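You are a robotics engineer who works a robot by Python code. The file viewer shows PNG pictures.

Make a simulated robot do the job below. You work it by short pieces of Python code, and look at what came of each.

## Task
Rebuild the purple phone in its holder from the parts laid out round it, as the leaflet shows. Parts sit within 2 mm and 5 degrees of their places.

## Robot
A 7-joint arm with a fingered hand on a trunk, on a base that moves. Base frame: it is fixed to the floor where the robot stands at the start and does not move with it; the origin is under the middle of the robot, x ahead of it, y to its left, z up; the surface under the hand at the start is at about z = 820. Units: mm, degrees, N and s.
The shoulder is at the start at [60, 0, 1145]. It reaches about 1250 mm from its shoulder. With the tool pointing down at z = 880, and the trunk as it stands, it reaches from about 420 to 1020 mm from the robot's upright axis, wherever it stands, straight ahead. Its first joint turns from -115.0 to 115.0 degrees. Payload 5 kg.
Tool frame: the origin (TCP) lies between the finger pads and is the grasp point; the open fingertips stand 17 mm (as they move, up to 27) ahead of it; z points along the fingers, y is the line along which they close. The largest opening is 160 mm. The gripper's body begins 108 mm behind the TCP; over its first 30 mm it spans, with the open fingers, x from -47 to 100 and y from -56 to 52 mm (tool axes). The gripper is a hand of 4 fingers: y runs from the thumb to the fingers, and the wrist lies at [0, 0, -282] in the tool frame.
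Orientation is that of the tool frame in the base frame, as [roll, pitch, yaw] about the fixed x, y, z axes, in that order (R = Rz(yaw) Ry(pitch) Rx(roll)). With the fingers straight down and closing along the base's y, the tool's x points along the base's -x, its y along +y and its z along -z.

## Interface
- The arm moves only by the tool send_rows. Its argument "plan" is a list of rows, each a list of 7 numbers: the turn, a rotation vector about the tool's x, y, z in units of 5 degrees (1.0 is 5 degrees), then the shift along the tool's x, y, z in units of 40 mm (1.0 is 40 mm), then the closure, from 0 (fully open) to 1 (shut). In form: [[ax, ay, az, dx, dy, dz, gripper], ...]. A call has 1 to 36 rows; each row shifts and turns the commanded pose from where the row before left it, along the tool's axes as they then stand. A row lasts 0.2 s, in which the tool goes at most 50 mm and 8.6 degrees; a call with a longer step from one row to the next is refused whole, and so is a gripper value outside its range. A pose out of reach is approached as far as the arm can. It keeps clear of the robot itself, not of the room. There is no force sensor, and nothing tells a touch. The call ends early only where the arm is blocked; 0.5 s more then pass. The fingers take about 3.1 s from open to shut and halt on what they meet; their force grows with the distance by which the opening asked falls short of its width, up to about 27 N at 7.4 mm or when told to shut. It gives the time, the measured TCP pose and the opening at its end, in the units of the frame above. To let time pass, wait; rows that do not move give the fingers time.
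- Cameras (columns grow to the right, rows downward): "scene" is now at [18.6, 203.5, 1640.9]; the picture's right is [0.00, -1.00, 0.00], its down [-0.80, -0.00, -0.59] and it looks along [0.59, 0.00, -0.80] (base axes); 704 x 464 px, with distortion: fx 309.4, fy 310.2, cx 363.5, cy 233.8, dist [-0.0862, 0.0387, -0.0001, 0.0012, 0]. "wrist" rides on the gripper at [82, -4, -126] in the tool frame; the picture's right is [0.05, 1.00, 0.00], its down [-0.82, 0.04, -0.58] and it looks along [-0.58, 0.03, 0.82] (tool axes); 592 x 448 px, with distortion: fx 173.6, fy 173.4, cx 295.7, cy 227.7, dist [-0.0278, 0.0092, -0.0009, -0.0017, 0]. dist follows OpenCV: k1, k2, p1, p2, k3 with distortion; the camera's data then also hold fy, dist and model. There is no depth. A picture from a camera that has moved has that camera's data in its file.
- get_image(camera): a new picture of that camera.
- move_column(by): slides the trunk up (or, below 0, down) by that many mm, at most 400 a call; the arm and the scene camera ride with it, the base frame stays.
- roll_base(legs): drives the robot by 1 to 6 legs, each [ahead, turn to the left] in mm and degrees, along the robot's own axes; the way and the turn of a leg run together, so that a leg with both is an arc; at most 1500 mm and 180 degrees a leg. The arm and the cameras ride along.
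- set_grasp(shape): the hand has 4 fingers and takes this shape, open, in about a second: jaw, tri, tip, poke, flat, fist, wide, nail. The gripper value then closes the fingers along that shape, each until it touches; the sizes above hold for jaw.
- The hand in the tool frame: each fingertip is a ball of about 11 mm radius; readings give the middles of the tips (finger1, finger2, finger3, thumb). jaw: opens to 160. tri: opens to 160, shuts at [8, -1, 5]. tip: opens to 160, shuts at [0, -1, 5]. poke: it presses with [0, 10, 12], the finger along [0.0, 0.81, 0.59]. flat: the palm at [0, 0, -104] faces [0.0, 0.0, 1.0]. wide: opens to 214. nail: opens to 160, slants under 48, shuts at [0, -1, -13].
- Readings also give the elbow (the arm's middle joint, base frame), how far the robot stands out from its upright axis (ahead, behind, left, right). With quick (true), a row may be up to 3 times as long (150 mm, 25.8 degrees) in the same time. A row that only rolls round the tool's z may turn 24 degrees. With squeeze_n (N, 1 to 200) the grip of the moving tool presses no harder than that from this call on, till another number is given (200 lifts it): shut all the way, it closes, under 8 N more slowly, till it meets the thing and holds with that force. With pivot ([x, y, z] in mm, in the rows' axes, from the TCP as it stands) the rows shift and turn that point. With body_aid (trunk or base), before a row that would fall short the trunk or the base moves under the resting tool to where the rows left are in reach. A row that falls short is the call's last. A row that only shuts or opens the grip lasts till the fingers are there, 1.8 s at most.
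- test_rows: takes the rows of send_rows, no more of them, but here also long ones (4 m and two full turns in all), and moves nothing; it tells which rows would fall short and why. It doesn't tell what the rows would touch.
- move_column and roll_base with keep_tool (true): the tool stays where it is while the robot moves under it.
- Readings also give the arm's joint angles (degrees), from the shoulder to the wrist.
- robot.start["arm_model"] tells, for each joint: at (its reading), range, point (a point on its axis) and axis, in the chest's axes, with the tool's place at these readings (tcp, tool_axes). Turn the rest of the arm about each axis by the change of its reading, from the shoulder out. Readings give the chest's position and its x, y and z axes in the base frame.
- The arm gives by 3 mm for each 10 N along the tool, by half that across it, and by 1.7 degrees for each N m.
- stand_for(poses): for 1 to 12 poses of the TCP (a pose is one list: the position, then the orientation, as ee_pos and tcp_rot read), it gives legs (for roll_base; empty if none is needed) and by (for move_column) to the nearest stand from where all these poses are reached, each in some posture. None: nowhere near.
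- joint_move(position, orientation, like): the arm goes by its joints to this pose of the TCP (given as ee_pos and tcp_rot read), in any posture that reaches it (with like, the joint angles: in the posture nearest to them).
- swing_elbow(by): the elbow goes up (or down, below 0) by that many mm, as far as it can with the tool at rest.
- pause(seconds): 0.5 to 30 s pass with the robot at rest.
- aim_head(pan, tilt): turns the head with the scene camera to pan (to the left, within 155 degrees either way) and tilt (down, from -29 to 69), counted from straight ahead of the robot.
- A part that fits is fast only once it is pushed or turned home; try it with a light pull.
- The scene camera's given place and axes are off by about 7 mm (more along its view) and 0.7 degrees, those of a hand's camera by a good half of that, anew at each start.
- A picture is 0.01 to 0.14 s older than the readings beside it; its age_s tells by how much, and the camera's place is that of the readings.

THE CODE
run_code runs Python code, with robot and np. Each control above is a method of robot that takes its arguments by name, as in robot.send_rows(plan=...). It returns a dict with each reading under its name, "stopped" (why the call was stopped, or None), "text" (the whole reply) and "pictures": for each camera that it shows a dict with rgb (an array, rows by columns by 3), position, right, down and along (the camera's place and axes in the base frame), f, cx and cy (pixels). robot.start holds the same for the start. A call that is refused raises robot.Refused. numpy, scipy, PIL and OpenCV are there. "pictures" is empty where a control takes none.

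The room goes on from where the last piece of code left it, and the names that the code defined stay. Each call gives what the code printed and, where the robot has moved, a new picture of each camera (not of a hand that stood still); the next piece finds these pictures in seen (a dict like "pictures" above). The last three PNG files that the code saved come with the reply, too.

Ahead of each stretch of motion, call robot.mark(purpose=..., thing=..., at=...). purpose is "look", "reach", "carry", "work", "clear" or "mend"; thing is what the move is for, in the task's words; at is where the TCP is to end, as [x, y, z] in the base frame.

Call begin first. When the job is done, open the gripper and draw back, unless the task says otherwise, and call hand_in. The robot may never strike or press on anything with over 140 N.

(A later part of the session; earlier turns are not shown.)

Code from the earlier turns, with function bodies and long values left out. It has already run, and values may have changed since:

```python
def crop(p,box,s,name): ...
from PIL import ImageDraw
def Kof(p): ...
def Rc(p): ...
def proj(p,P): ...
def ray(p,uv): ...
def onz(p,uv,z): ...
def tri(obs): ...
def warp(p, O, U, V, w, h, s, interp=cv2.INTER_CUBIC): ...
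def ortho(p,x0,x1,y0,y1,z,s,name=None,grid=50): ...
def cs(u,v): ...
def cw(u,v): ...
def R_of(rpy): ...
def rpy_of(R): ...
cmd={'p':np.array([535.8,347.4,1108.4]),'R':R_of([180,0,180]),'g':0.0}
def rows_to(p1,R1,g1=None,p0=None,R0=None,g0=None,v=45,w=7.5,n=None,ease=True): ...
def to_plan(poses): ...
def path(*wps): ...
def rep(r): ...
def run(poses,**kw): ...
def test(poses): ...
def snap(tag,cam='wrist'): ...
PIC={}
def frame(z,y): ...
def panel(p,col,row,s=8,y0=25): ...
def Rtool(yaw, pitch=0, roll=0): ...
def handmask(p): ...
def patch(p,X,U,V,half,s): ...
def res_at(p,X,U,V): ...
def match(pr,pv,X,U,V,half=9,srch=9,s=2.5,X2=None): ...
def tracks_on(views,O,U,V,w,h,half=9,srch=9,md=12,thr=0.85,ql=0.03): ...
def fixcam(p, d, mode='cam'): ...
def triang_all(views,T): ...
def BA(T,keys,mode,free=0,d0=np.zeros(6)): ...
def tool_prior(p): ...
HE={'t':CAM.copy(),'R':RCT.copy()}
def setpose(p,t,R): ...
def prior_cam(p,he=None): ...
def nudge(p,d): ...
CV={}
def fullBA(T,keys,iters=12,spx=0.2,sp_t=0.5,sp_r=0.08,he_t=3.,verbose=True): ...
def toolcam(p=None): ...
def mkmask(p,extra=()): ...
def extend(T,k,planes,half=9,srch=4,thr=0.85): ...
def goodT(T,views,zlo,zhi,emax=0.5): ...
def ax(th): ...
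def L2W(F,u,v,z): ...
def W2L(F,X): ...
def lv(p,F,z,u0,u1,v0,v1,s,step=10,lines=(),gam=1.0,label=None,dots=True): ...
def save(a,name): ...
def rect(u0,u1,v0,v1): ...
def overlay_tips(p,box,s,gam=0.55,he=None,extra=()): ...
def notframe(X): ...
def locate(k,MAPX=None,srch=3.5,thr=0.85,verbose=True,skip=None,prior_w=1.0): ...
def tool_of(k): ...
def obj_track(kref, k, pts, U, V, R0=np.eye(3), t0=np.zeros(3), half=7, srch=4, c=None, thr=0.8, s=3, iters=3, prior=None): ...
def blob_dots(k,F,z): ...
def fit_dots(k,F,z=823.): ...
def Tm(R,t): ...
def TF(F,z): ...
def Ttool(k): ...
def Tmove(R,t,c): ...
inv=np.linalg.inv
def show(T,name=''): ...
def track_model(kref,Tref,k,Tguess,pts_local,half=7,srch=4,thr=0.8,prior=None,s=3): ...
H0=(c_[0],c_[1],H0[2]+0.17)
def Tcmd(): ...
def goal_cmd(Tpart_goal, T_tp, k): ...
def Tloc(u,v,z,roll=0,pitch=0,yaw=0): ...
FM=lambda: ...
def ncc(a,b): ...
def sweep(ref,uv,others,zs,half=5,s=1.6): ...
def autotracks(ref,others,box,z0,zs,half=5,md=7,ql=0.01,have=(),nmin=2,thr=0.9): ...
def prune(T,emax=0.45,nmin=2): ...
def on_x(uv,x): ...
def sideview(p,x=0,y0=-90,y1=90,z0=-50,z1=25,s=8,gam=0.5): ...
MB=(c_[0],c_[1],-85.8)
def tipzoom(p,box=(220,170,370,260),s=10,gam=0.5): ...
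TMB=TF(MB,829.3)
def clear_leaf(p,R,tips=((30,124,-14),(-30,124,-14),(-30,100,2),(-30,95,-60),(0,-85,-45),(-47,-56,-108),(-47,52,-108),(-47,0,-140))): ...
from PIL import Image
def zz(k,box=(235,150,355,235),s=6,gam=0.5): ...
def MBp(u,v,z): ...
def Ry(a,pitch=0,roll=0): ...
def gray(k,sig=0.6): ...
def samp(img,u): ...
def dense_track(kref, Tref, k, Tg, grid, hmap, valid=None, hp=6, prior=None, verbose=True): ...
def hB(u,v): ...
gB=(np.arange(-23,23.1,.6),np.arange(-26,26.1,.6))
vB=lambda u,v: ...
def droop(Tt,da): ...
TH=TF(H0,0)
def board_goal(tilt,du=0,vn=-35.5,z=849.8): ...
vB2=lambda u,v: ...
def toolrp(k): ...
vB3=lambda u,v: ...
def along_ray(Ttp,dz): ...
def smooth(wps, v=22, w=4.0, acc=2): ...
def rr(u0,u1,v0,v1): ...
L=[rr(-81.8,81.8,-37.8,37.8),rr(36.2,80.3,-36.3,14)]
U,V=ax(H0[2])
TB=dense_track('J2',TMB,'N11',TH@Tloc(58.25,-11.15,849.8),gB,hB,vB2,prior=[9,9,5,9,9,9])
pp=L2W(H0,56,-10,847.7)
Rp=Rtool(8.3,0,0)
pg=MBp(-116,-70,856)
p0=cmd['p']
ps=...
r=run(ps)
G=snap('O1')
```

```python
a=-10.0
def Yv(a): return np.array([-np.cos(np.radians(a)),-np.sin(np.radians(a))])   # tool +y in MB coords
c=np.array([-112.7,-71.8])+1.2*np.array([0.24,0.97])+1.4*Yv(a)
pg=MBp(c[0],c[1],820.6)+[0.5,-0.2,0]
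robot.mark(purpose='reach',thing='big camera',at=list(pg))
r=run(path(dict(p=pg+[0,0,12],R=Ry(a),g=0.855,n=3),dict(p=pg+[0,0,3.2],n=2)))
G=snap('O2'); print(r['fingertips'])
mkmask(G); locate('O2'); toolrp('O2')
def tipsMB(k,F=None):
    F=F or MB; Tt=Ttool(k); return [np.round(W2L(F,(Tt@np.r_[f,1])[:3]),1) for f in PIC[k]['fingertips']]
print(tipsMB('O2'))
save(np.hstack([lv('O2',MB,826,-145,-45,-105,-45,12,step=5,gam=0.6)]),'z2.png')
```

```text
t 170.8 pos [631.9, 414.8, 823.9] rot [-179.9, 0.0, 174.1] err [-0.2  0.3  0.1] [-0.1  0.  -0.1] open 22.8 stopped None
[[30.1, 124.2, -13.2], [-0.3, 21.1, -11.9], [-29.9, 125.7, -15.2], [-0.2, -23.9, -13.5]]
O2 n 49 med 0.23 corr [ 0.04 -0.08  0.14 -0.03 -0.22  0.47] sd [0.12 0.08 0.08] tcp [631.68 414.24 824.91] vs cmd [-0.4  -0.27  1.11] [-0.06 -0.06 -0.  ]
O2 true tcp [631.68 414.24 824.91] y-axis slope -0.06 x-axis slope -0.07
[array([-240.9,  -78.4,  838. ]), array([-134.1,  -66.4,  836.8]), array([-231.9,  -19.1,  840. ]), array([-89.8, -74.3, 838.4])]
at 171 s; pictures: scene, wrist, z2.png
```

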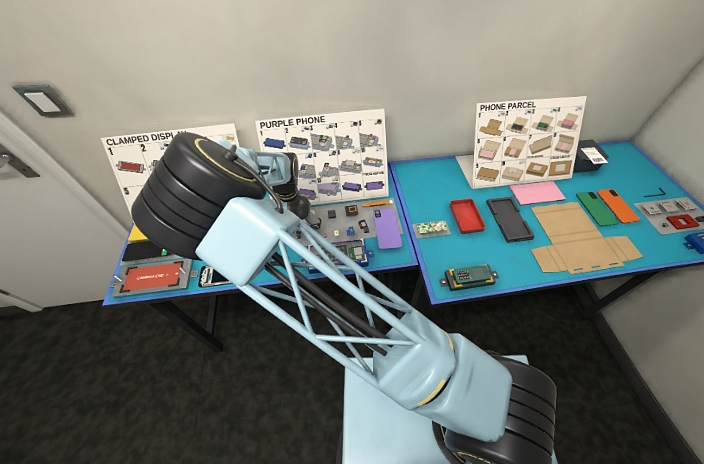

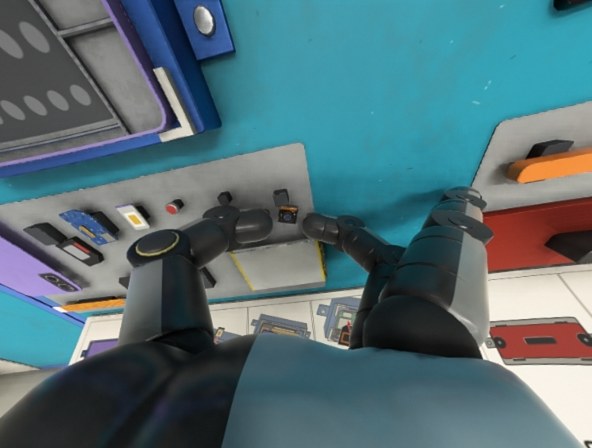

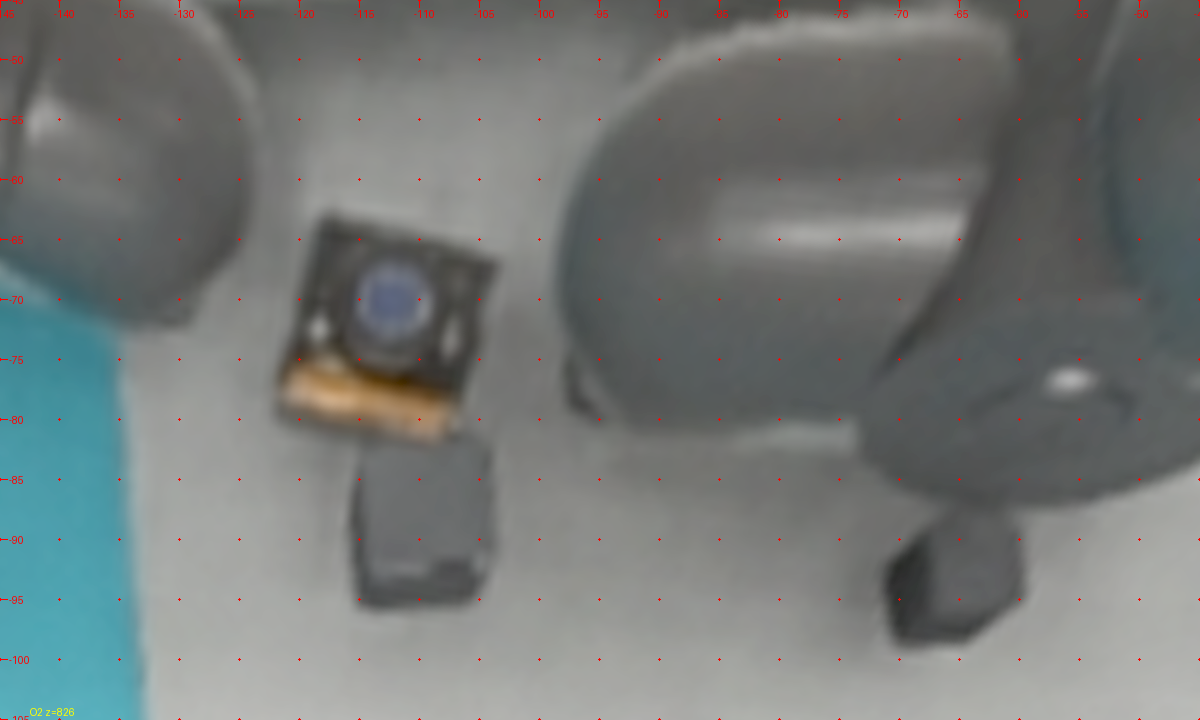

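```python
pg=pg+[0,0,-0.2]
r=run(path(dict(p=pg,n=2))+[(pg,cmd['R'],cmd['g'])],squeeze_n=4)
r=run([(pg,cmd['R'],1.0)],squeeze_n=4)
G=snap('O3'); print(r['fingertips'])
mkmask(G); locate('O3'); toolrp('O3')
save(zz('O3',(245,180,345,255),12),'z.png')
```

```text
t 171.7 pos [631.9, 413.7, 821.9] rot [-179.8, 0.1, 174.1] err [-0.2 -0.8  1.5] [-0.2 -0.1 -0.1] open 22.9 stopped None
t 173.2 pos [630.8, 414.9, 821.2] rot [179.8, 0.0, 174.0] err [-1.3  0.4  0.8] [ 0.2 -0.  -0.2] open 8.5 stopped None
[[29.6, 115.1, -6.2], [-0.3, 13.4, -12.3], [-29.8, 115.1, -7.0], [-0.5, -17.8, -13.5]]
O3 n 47 med 0.27 corr [-0.06 -0.03  0.15  0.51 -0.5   0.3 ] sd [0.11 0.09 0.08] tcp [631.9  414.67 822.44] vs cmd [-0.18  0.16  2.04] [ 0.21 -0.07 -0.03]
O3 true tcp [631.9  414.67 822.44] y-axis slope 0.22 x-axis slope -0.05
at 173 s; pictures: scene, wrist, z.png
```

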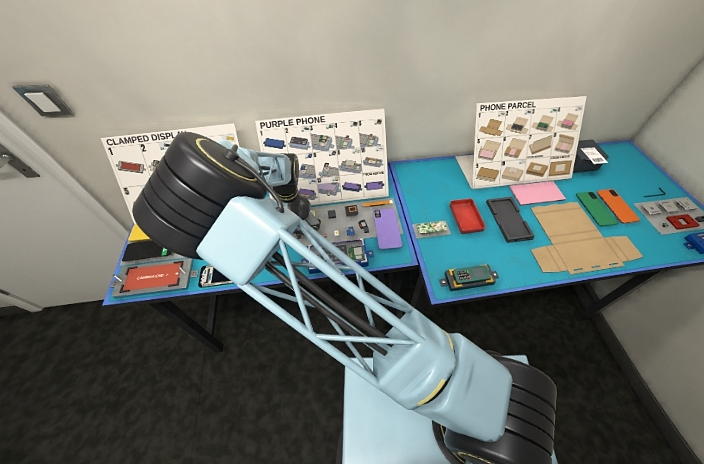

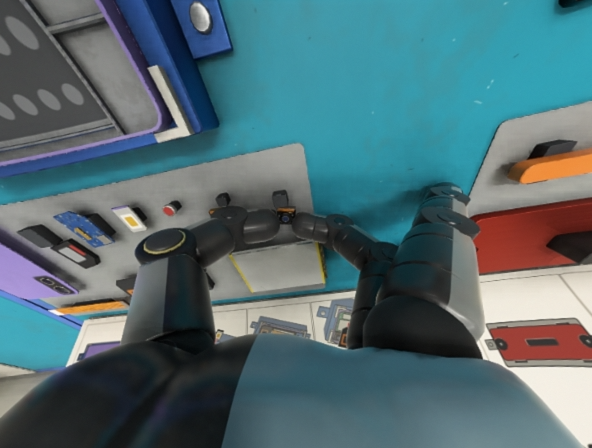

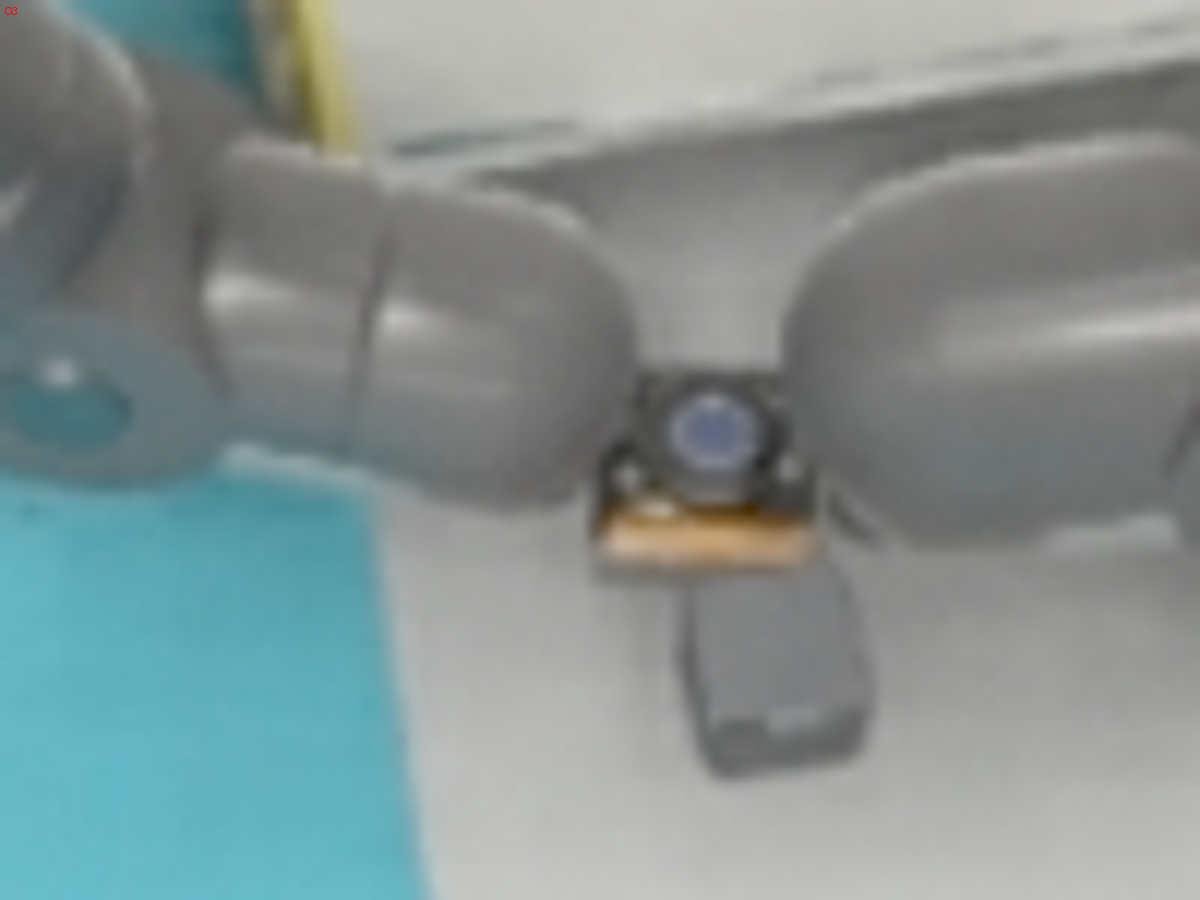

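```python
p0=cmd['p'].copy()
robot.mark(purpose='carry',thing='big camera',at=[p0[0],p0[1],840])
r=run([(np.r_[p0[:2],z],cmd['R'],1.0) for z in(822,824,829,836,840)])
G=snap('O4'); print(r['fingertips'])
save(zz('O4',(245,180,345,255),12),'z.png')
```

```text
t 174.7 pos [632.5, 414.3, 840.1] rot [-179.9, 0.1, 174.1] err [ 0.4 -0.2  0.1] [-0.1 -0.1 -0.1] open 8.1 stopped None
[[30.0, 106.0, -1.0], [-0.3, 13.4, -12.3], [-29.6, 106.4, -2.1], [-0.5, -17.8, -13.5]]
at 175 s; pictures: scene, wrist, z.png
```

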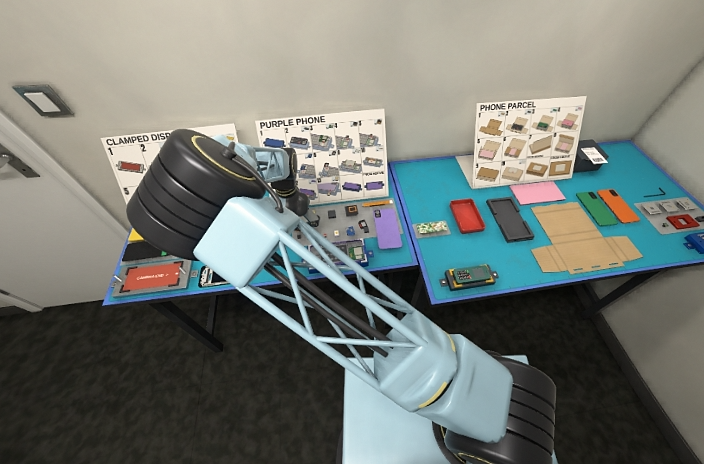

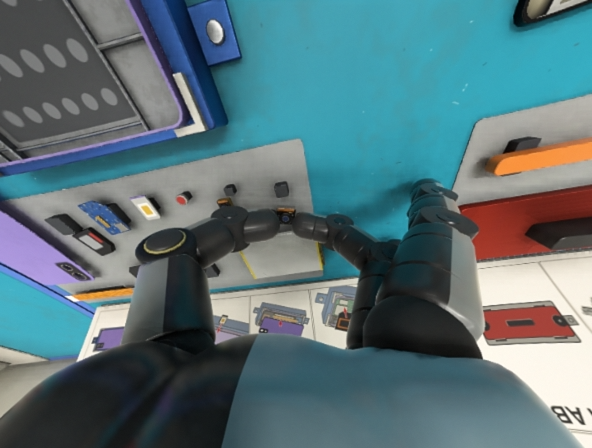

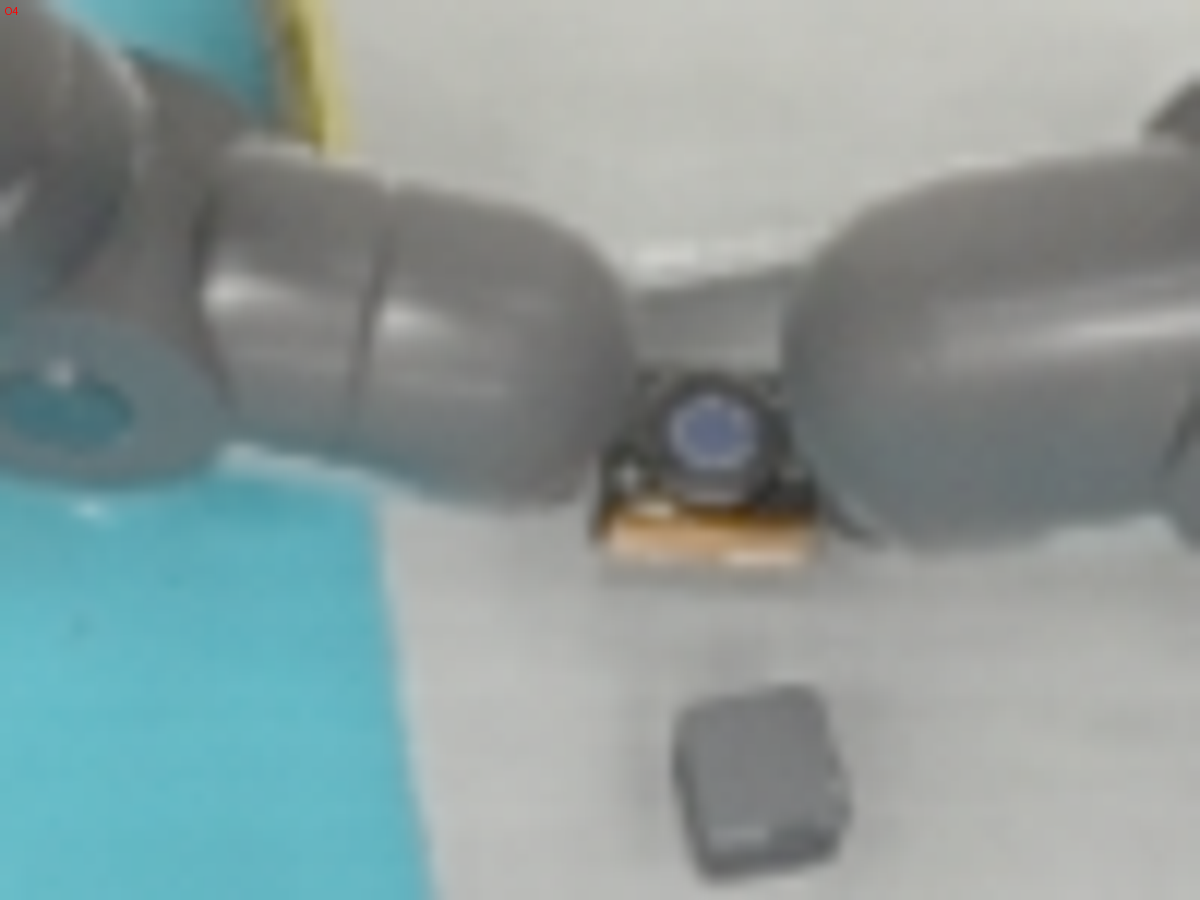

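```python
mkmask(G); locate('O4')
def tv(k,zt,u0,u1,v0,v1,s,step=5,lines=(),gam=0.55):
    # view on a plane of the tool frame: u=-y_tool (right), v=-x_tool (far)
    p=PIC[k]; tc=setpose(p,HE['t'],HE['R'])
    a=warp(tc,np.array([-v1,-u0,zt]),np.array([0,-1.,0]),np.array([1.,0,0]),u1-u0,v1-v0,s)
    a=(255*(a/255.)**gam).astype(np.uint8); im=Image.fromarray(a); d=ImageDraw.Draw(im); f=lambda u,v:((u-u0)*s-.5,(v1-v)*s-.5)
    us=np.arange(np.ceil(u0/step)*step,u1+.01,step); vs=np.arange(np.ceil(v0/step)*step,v1+.01,step)
    for u in us: d.text((f(u,0)[0]-6,4),'%g'%u,fill='red')
    for v in vs: d.text((4,f(0,v)[1]-5),'%g'%v,fill='red')
    for u in us:
        for v in vs: x,y=f(u,v); d.line([(x-1,y),(x+1,y)],fill='red'); d.line([(x,y-1),(x,y+1)],fill='red')
    for ln in lines: d.line([f(*q) for q in ln],fill=(0,255,0))
    return np.array(im)
save(np.hstack([tv(k,-3.6,-15,20,-20,15,18) for k in('O3','O4')]),'z.png')
save(np.vstack([lv(k,H0,852,30,88,8,42,22,step=2,gam=0.8) for k in('I2','N11')]),'z2.png')
print(W2L(H0,CV['I2']['position']),W2L(H0,CV['N11']['position']),W2L(H0,CV['O1']['position']))
```

```text
O4 n 52 med 0.21 corr [ 0.02 -0.02  0.07 -0.64  0.31  0.07] sd [0.12 0.08 0.1 ] tcp [631.72 414.98 840.65] vs cmd [-0.36  0.47  0.65] [-0.04 -0.07  0.02]
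[  42.25540392   -5.99238225 1020.22206801] [ 51.11343565 -93.23185708 975.23893198] [-131.44910231   37.66883728  982.61335963]
at 175 s; pictures: z.png, z2.png
```

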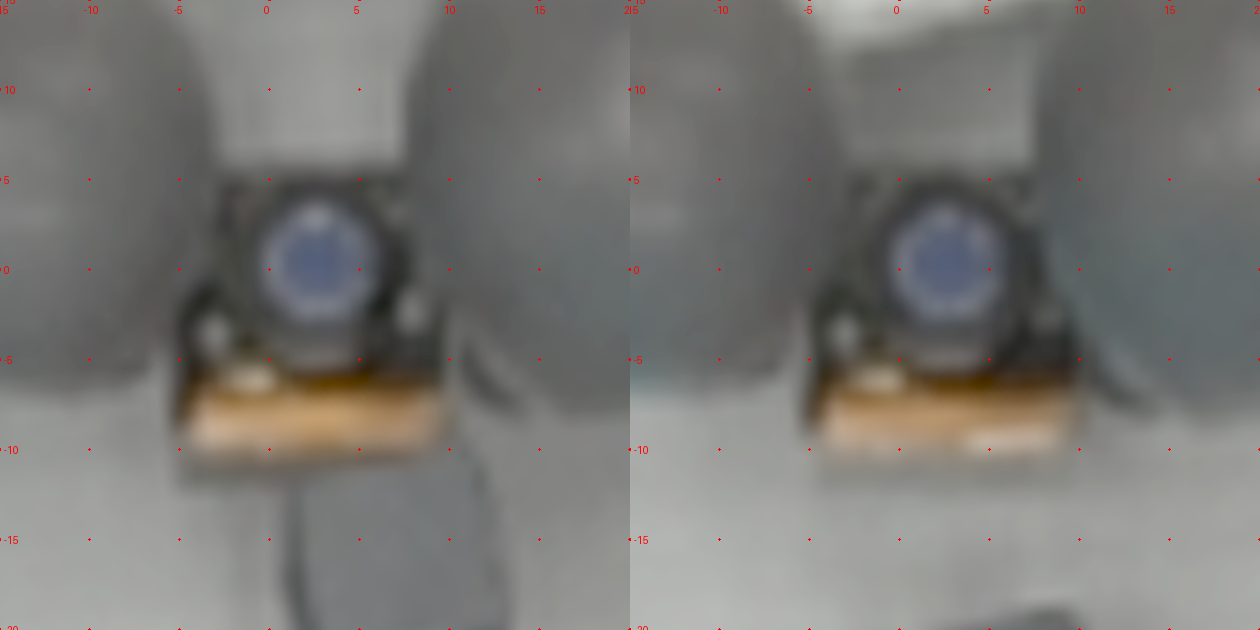

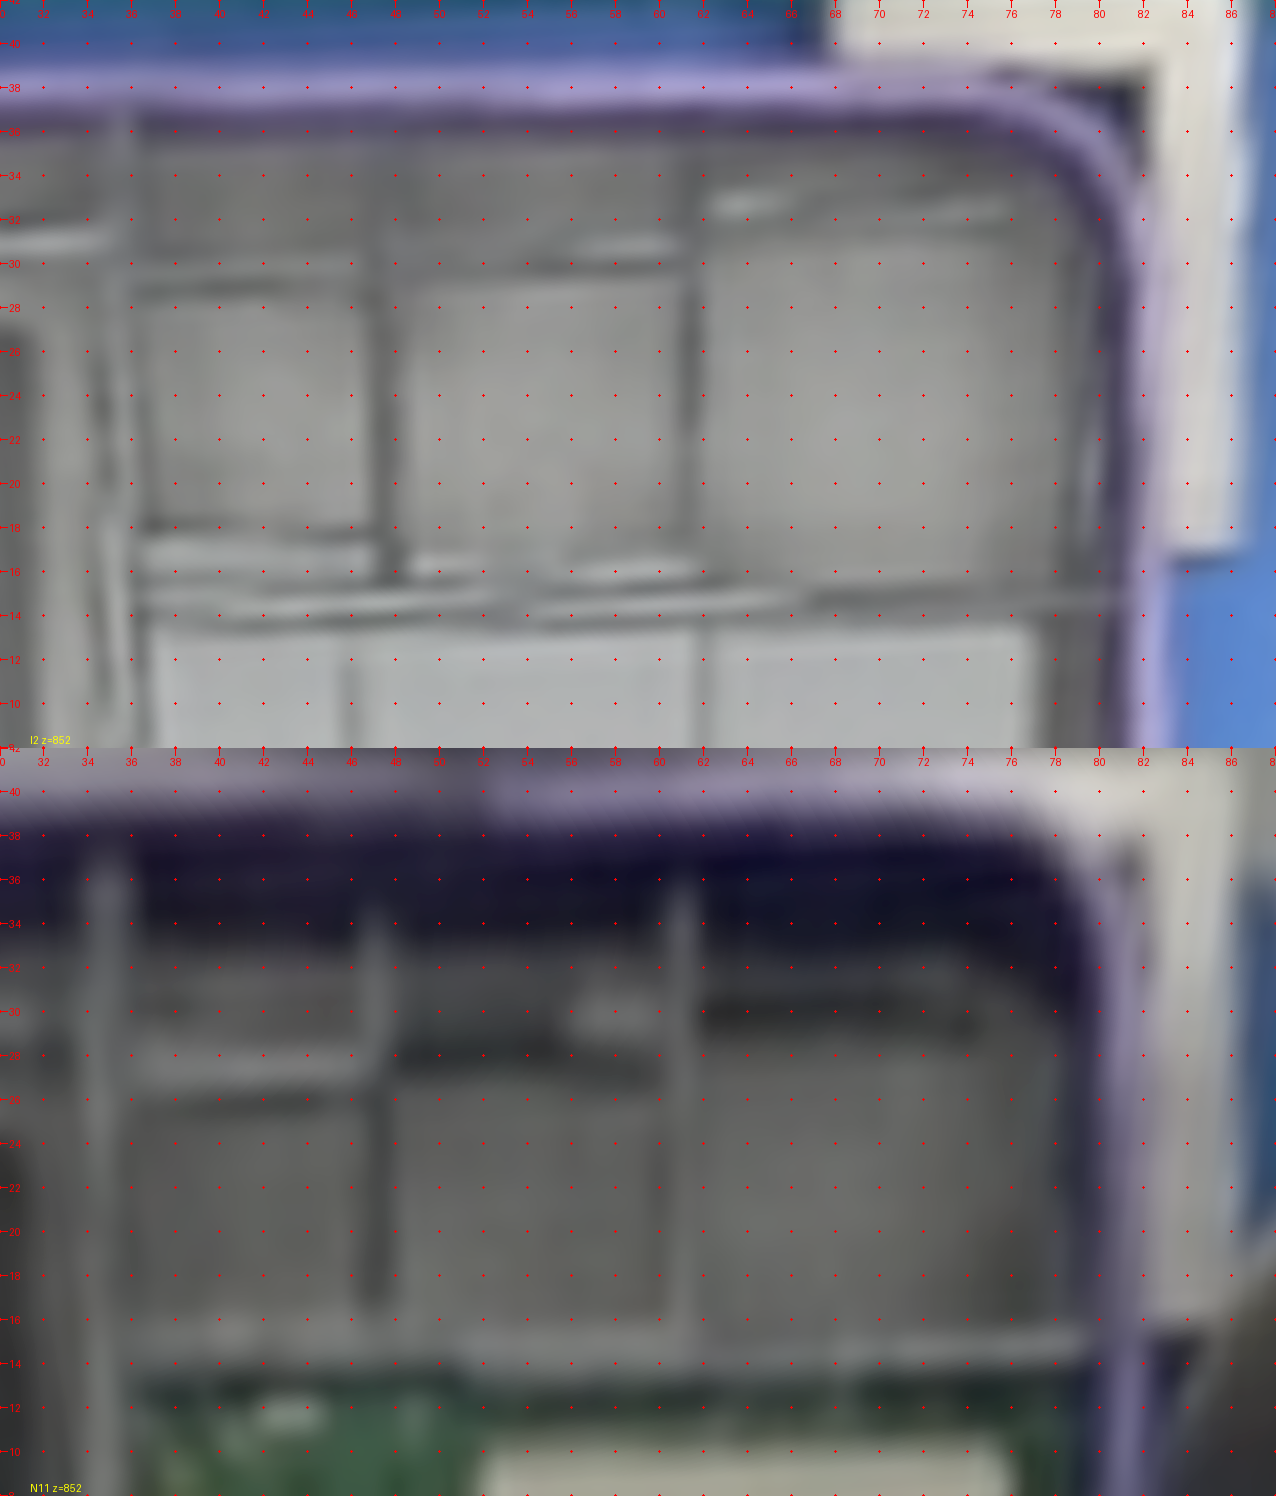

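```python
pc=L2W(H0,68.05,26.15,853.8)
Rh=Rtool(8.0,0,0)
robot.mark(purpose='carry',thing='big camera',at=list(pc))
p0=cmd['p']
ps=smooth([(p0+[-5,-8,28],Ry(-8),1.0),(p0+[-22,-60,48],Ry(-4),1.0),(pc+[10,35,32],Rh,1.0),(pc+[0,0,18],Rh,1.0)],v=24)
r=run(ps)
r=run(path(dict(p=pc+[0,0,5],n=3)),squeeze_n=2)
G=snap('O5'); print(r['fingertips'])
mkmask(G); locate('O5'); toolrp('O5'); print(W2L(H0,tool_of('O5')[0]))
Lp=[rr(62,78.9,15.3,32.4),rr(47.9,61,16.9,30.4),rr(36.2,46.9,18,29.3),rr(-81.8,81.8,-37.8,37.8),rr(36.2,80.3,-36.3,14)]
save(np.hstack([lv('O5',H0,852,30,92,-42,48,10,step=5,lines=Lp,gam=0.6),np.pad(tv('O5',-3.6,-15,20,-20,15,18),((0,270),(0,0),(0,0)))]),'z.png')
```

```text
t 177.5 pos [569.3, 215.8, 872.9] rot [179.9, 0.0, -172.1] err [-0.4  1.1  1.1] [ 0.1  0.  -0.1] open 8.1 stopped None
t 178.7 pos [568.5, 214.6, 859.4] rot [180.0, 0.0, -172.1] err [-1.2 -0.1  0.6] [ 0.   0.  -0.1] open 7.3 stopped None
[[30.0, 114.2, -6.6], [-0.1, 14.2, -10.6], [-29.6, 113.6, -5.1], [-0.5, -17.8, -13.5]]
O5 n 30 med 0.39 corr [ 0.11 -0.03 -0.07  0.84 -0.55 -0.35] sd [0.23 0.21 0.17] tcp [569.89 214.54 859.71] vs cmd [ 0.17 -0.12  0.91] [ 0.14  0.05 -0.21]
O5 true tcp [569.89 214.54 859.71] y-axis slope 0.15 x-axis slope 0.03
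[ 68.19272078  26.29928966 859.70898673]
at 179 s; pictures: scene, wrist, z.png
```

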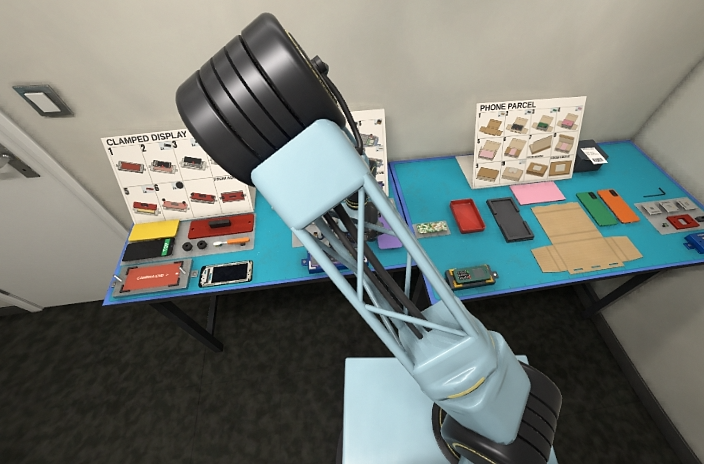

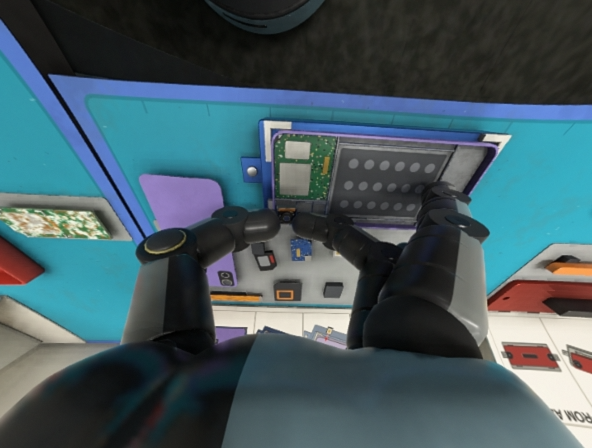

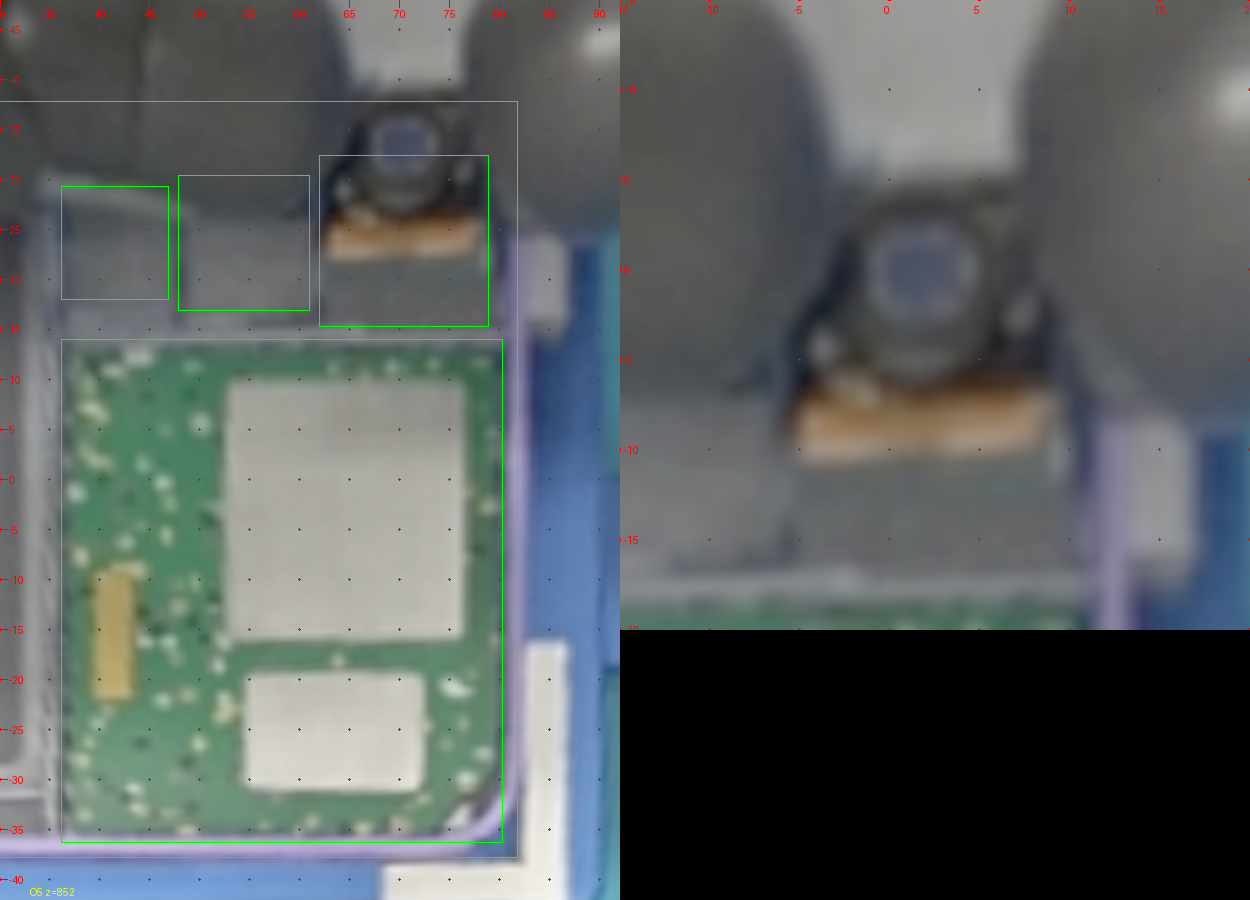

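```python
pg=cmd['p']+0.6*U+0.1*V; pg[2]=853.3
r=run(path(dict(p=pg,R=Rtool(6.9,0,0),n=3)),squeeze_n=1.6)
G=snap('O6'); print(r['fingertips'])
mkmask(G); locate('O6'); toolrp('O6'); print(W2L(H0,tool_of('O6')[0]))
save(np.hstack([lv('O6',H0,852,52,92,0,40,16,step=5,lines=Lp,gam=0.6),tv('O6',-3.6,-15,25,-25,15,16)]),'z.png')
```

```text
t 179.8 pos [569.6, 213.9, 854.2] rot [-180.0, -0.2, -173.0] err [-0.3 -0.2  0.9] [-0.   0.2  0.1] open 7.3 stopped None
[[29.7, 117.8, -9.7], [-0.1, 14.2, -10.6], [-30.6, 116.3, -8.6], [-0.5, -17.8, -13.5]]
O6 n 29 med 0.28 corr [ 0.   -0.05  0.04  0.26 -0.28  0.02] sd [0.25 0.16 0.17] tcp [569.83 213.88 854.86] vs cmd [-0.08 -0.2   1.56] [0.   0.18 0.14]
O6 true tcp [569.83 213.88 854.86] y-axis slope 0.02 x-axis slope 0.18
[ 68.84132758  26.14355194 854.86374747]
at 180 s; pictures: scene, wrist, z.png
```

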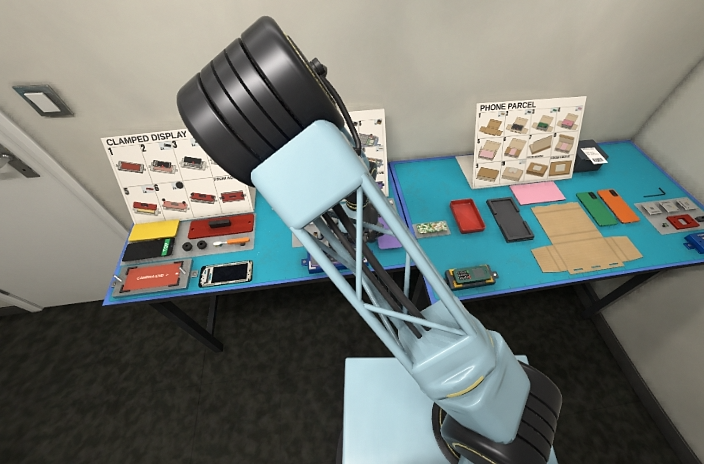

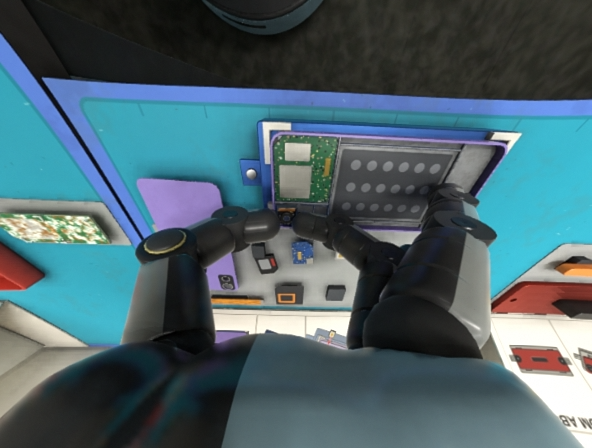

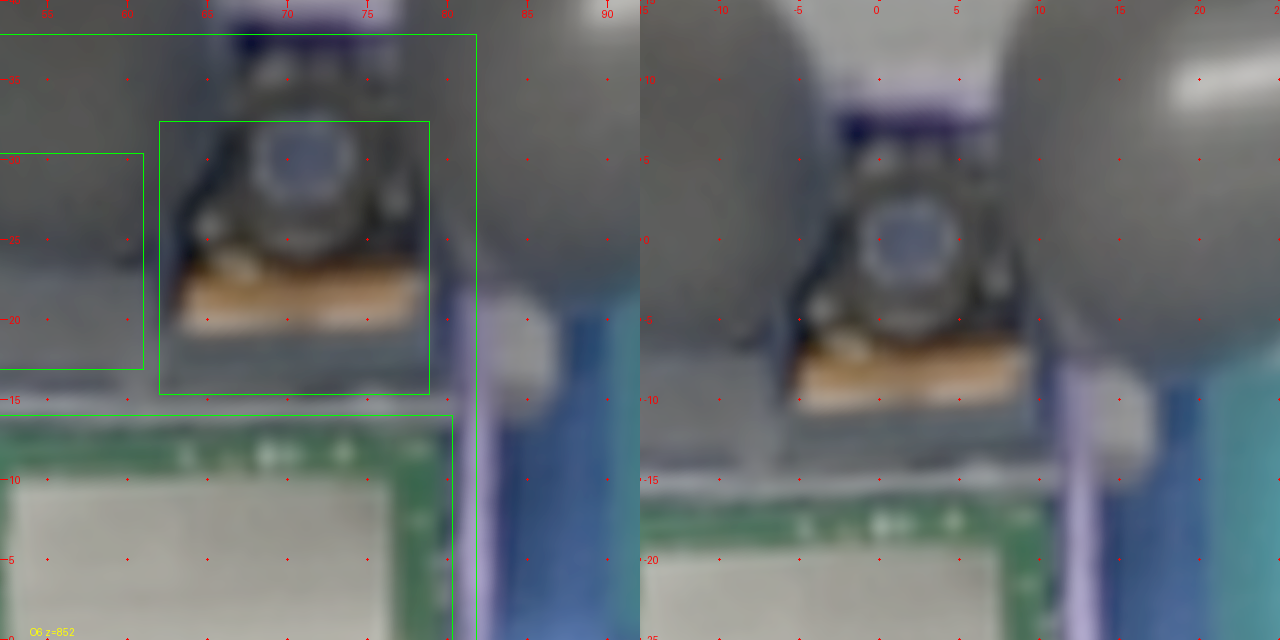

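```python
robot.mark(purpose='clear',thing='big camera',at=list(cmd['p']))
r=run([(cmd['p'],cmd['R'],g) for g in(0.93,0.90,0.87)],squeeze_n=4)
G=snap('O7'); print(r['fingertips'])
mkmask(G); locate('O7'); toolrp('O7'); print(W2L(H0,tool_of('O7')[0]))
save(np.hstack([lv('O7',H0,852,52,92,0,40,16,step=5,lines=Lp,gam=0.6),tv('O7',-3.6,-15,25,-25,15,16)]),'z.png')
```

```text
t 181.5 pos [569.5, 213.9, 854.5] rot [-180.0, -0.1, -173.0] err [-0.4 -0.2  1.2] [-0.   0.1  0.1] open 20.1 stopped None
[[29.7, 124.4, -15.4], [-0.6, 20.8, -12.9], [-30.5, 125.2, -15.0], [0.0, -23.2, -13.6]]
O7 n 29 med 0.26 corr [ 0.01 -0.27  0.05 -0.09 -0.26 -0.84] sd [0.25 0.2  0.19] tcp [569.86 213.97 854.63] vs cmd [-0.05 -0.11  1.33] [ 0.03 -0.11  0.15]
O7 true tcp [569.86 213.97 854.63] y-axis slope 0.02 x-axis slope -0.11
[ 68.75568527  26.18137007 854.63463215]
at 181 s; pictures: scene, wrist, z.png
```

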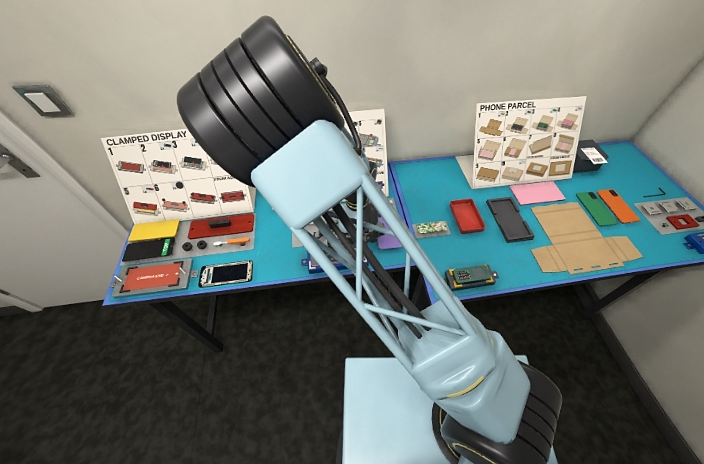

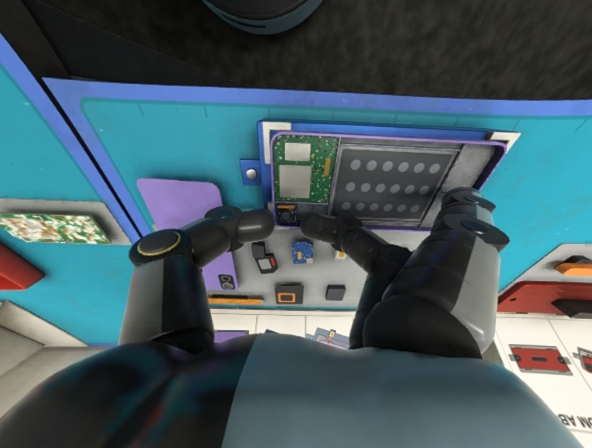

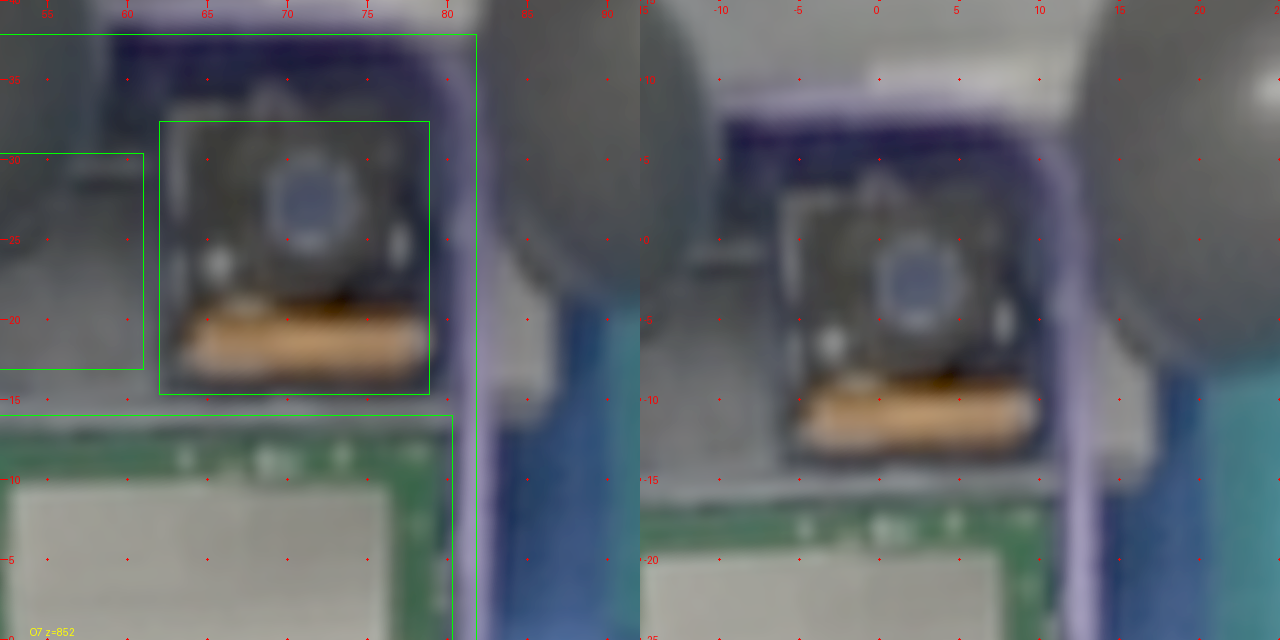

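```python
pp=L2W(H0,84.3,23.8,850.0)
robot.mark(purpose='work',thing='big camera',at=list(pp))
r=run(path(dict(p=cmd['p']+[0,0,4]+3*U,n=1),dict(p=pp+[0,0,7.5],R=Rtool(8.3,0,0),n=2),dict(p=pp,n=4)),squeeze_n=30)
G=snap('O8'); print(r['fingertips'])
mkmask(G); locate('O8'); toolrp('O8'); print(W2L(H0,tool_of('O8')[0]))
save(np.hstack([lv(k,H0,852,52,92,0,40,16,step=5,lines=Lp,gam=0.6) for k in('O7','O8')]),'z.png')
save(np.hstack([lv(k,MB,826,-80,-40,-105,-62,11,step=5,gam=0.6) for k in('N1','O1','O4')]),'z2.png')
```

```text
t 183.6 pos [569.1, 198.0, 853.7] rot [179.7, 0.0, -171.8] err [-0.7 -0.2  3.7] [ 0.3  0.  -0.1] open 20.9 stopped None
[[29.7, 124.4, -15.4], [0.6, 20.1, -13.2], [-29.6, 121.5, -12.1], [0.0, -23.2, -13.6]]
O8 n 25 med 0.23 corr [ 0.04 -0.08  0.11  0.4   0.59 -0.84] sd [0.27 0.18 0.19] tcp [569.21 198.47 853.48] vs cmd [-0.55  0.23  3.48] [ 0.32 -0.03  0.06]
O8 true tcp [569.21 198.47 853.48] y-axis slope 0.31 x-axis slope -0.08
[ 83.99187059  23.28960431 853.47724754]
at 184 s; pictures: scene, wrist, z.png, z2.png
```

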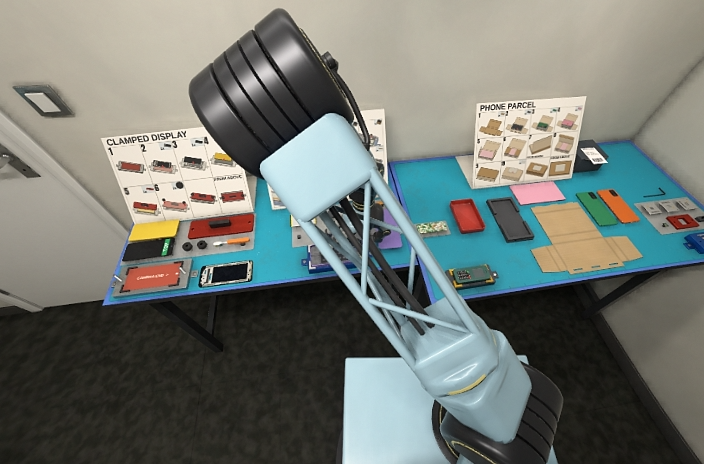

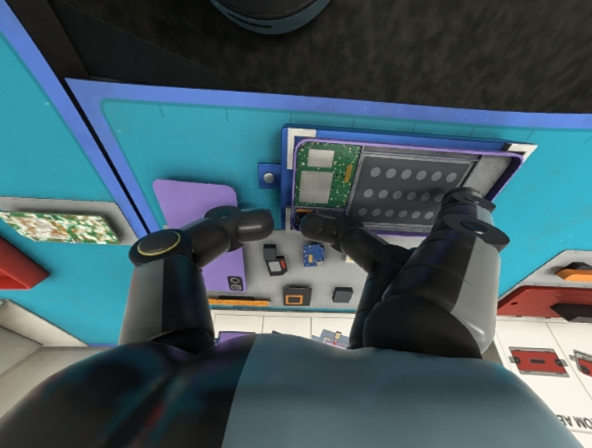

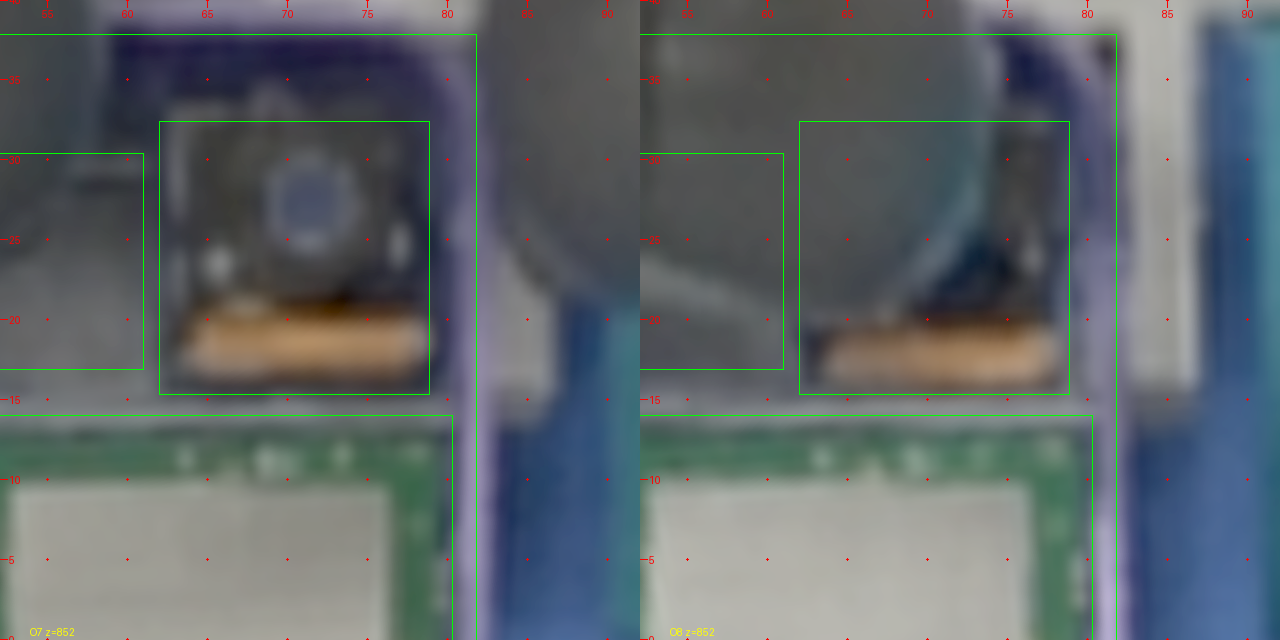

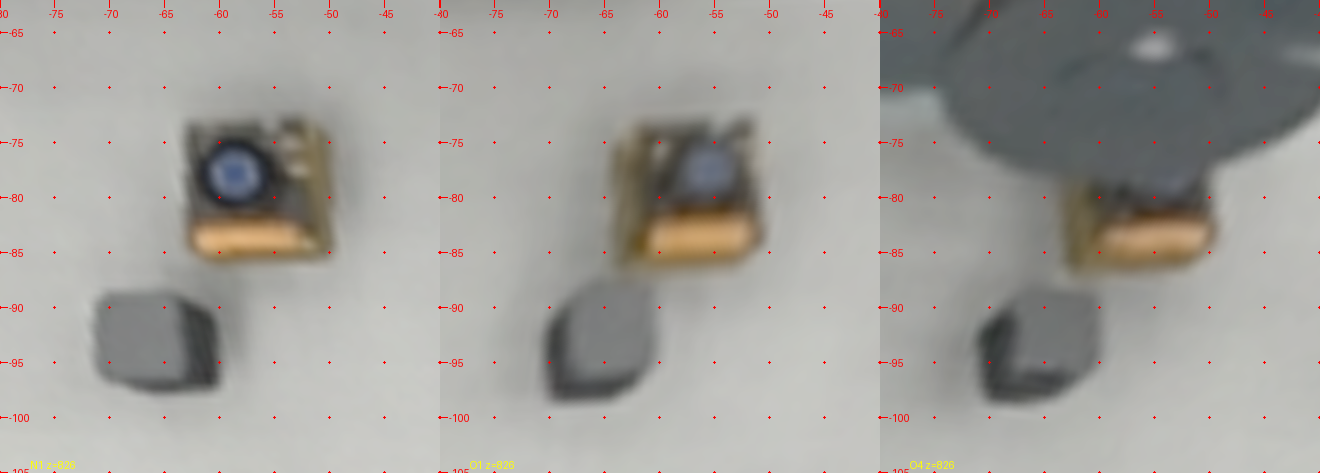

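```python
a=7.0
c=np.array([-56.0,-79.2])+2.0*np.array([-0.12,0.99])+1.8*Yv(a)
pg=MBp(c[0],c[1],820.6)+[0.5,-0.2,0]
robot.mark(purpose='reach',thing='small camera',at=list(pg))
p0=cmd['p']
ps=smooth([(p0+[0,3,16],cmd['R'],0.87),(p0+[22,60,24],Ry(5),0.875),(pg+[-8,-22,42],Ry(a),0.885),(pg+[0,0,17],Ry(a),0.885)],v=35,w=6)
r=run(ps)
G=snap('P1'); print(r['fingertips'])
mkmask(G); locate('P1'); toolrp('P1'); print(tipsMB('P1'))
save(lv('P1',MB,826,-90,0,-105,-50,14,step=5,gam=0.6),'z2.png')
save(np.hstack([lv('P1',H0,852,30,92,0,45,12,step=5,lines=Lp,gam=0.6)]),'z.png')
```

```text
t 185.6 pos [627.3, 358.7, 838.9] rot [-179.9, -0.2, -168.8] err [-1.8  0.3  1.3] [-0.1  0.2  0. ] open 18.5 stopped None
[[29.7, 124.4, -15.4], [0.4, 19.9, -10.5], [-30.1, 121.4, -12.1], [0.3, -21.9, -13.9]]
P1 n 52 med 0.2 corr [-0.11 -0.05  0.05  0.39  0.19 -0.33] sd [0.09 0.09 0.08] tcp [627.85 358.62 838.84] vs cmd [-1.28  0.24  1.24] [-0.19  0.09 -0.07]
P1 true tcp [627.85 358.62 838.84] y-axis slope -0.17 x-axis slope 0.13
[array([-178.1, -122.7,  853.9]), array([-77.9, -81. , 849.3]), array([-182.3,  -63. ,  850.5]), array([-36.4, -75.8, 852.8])]
at 186 s; pictures: scene, wrist, z2.png, z.png
```

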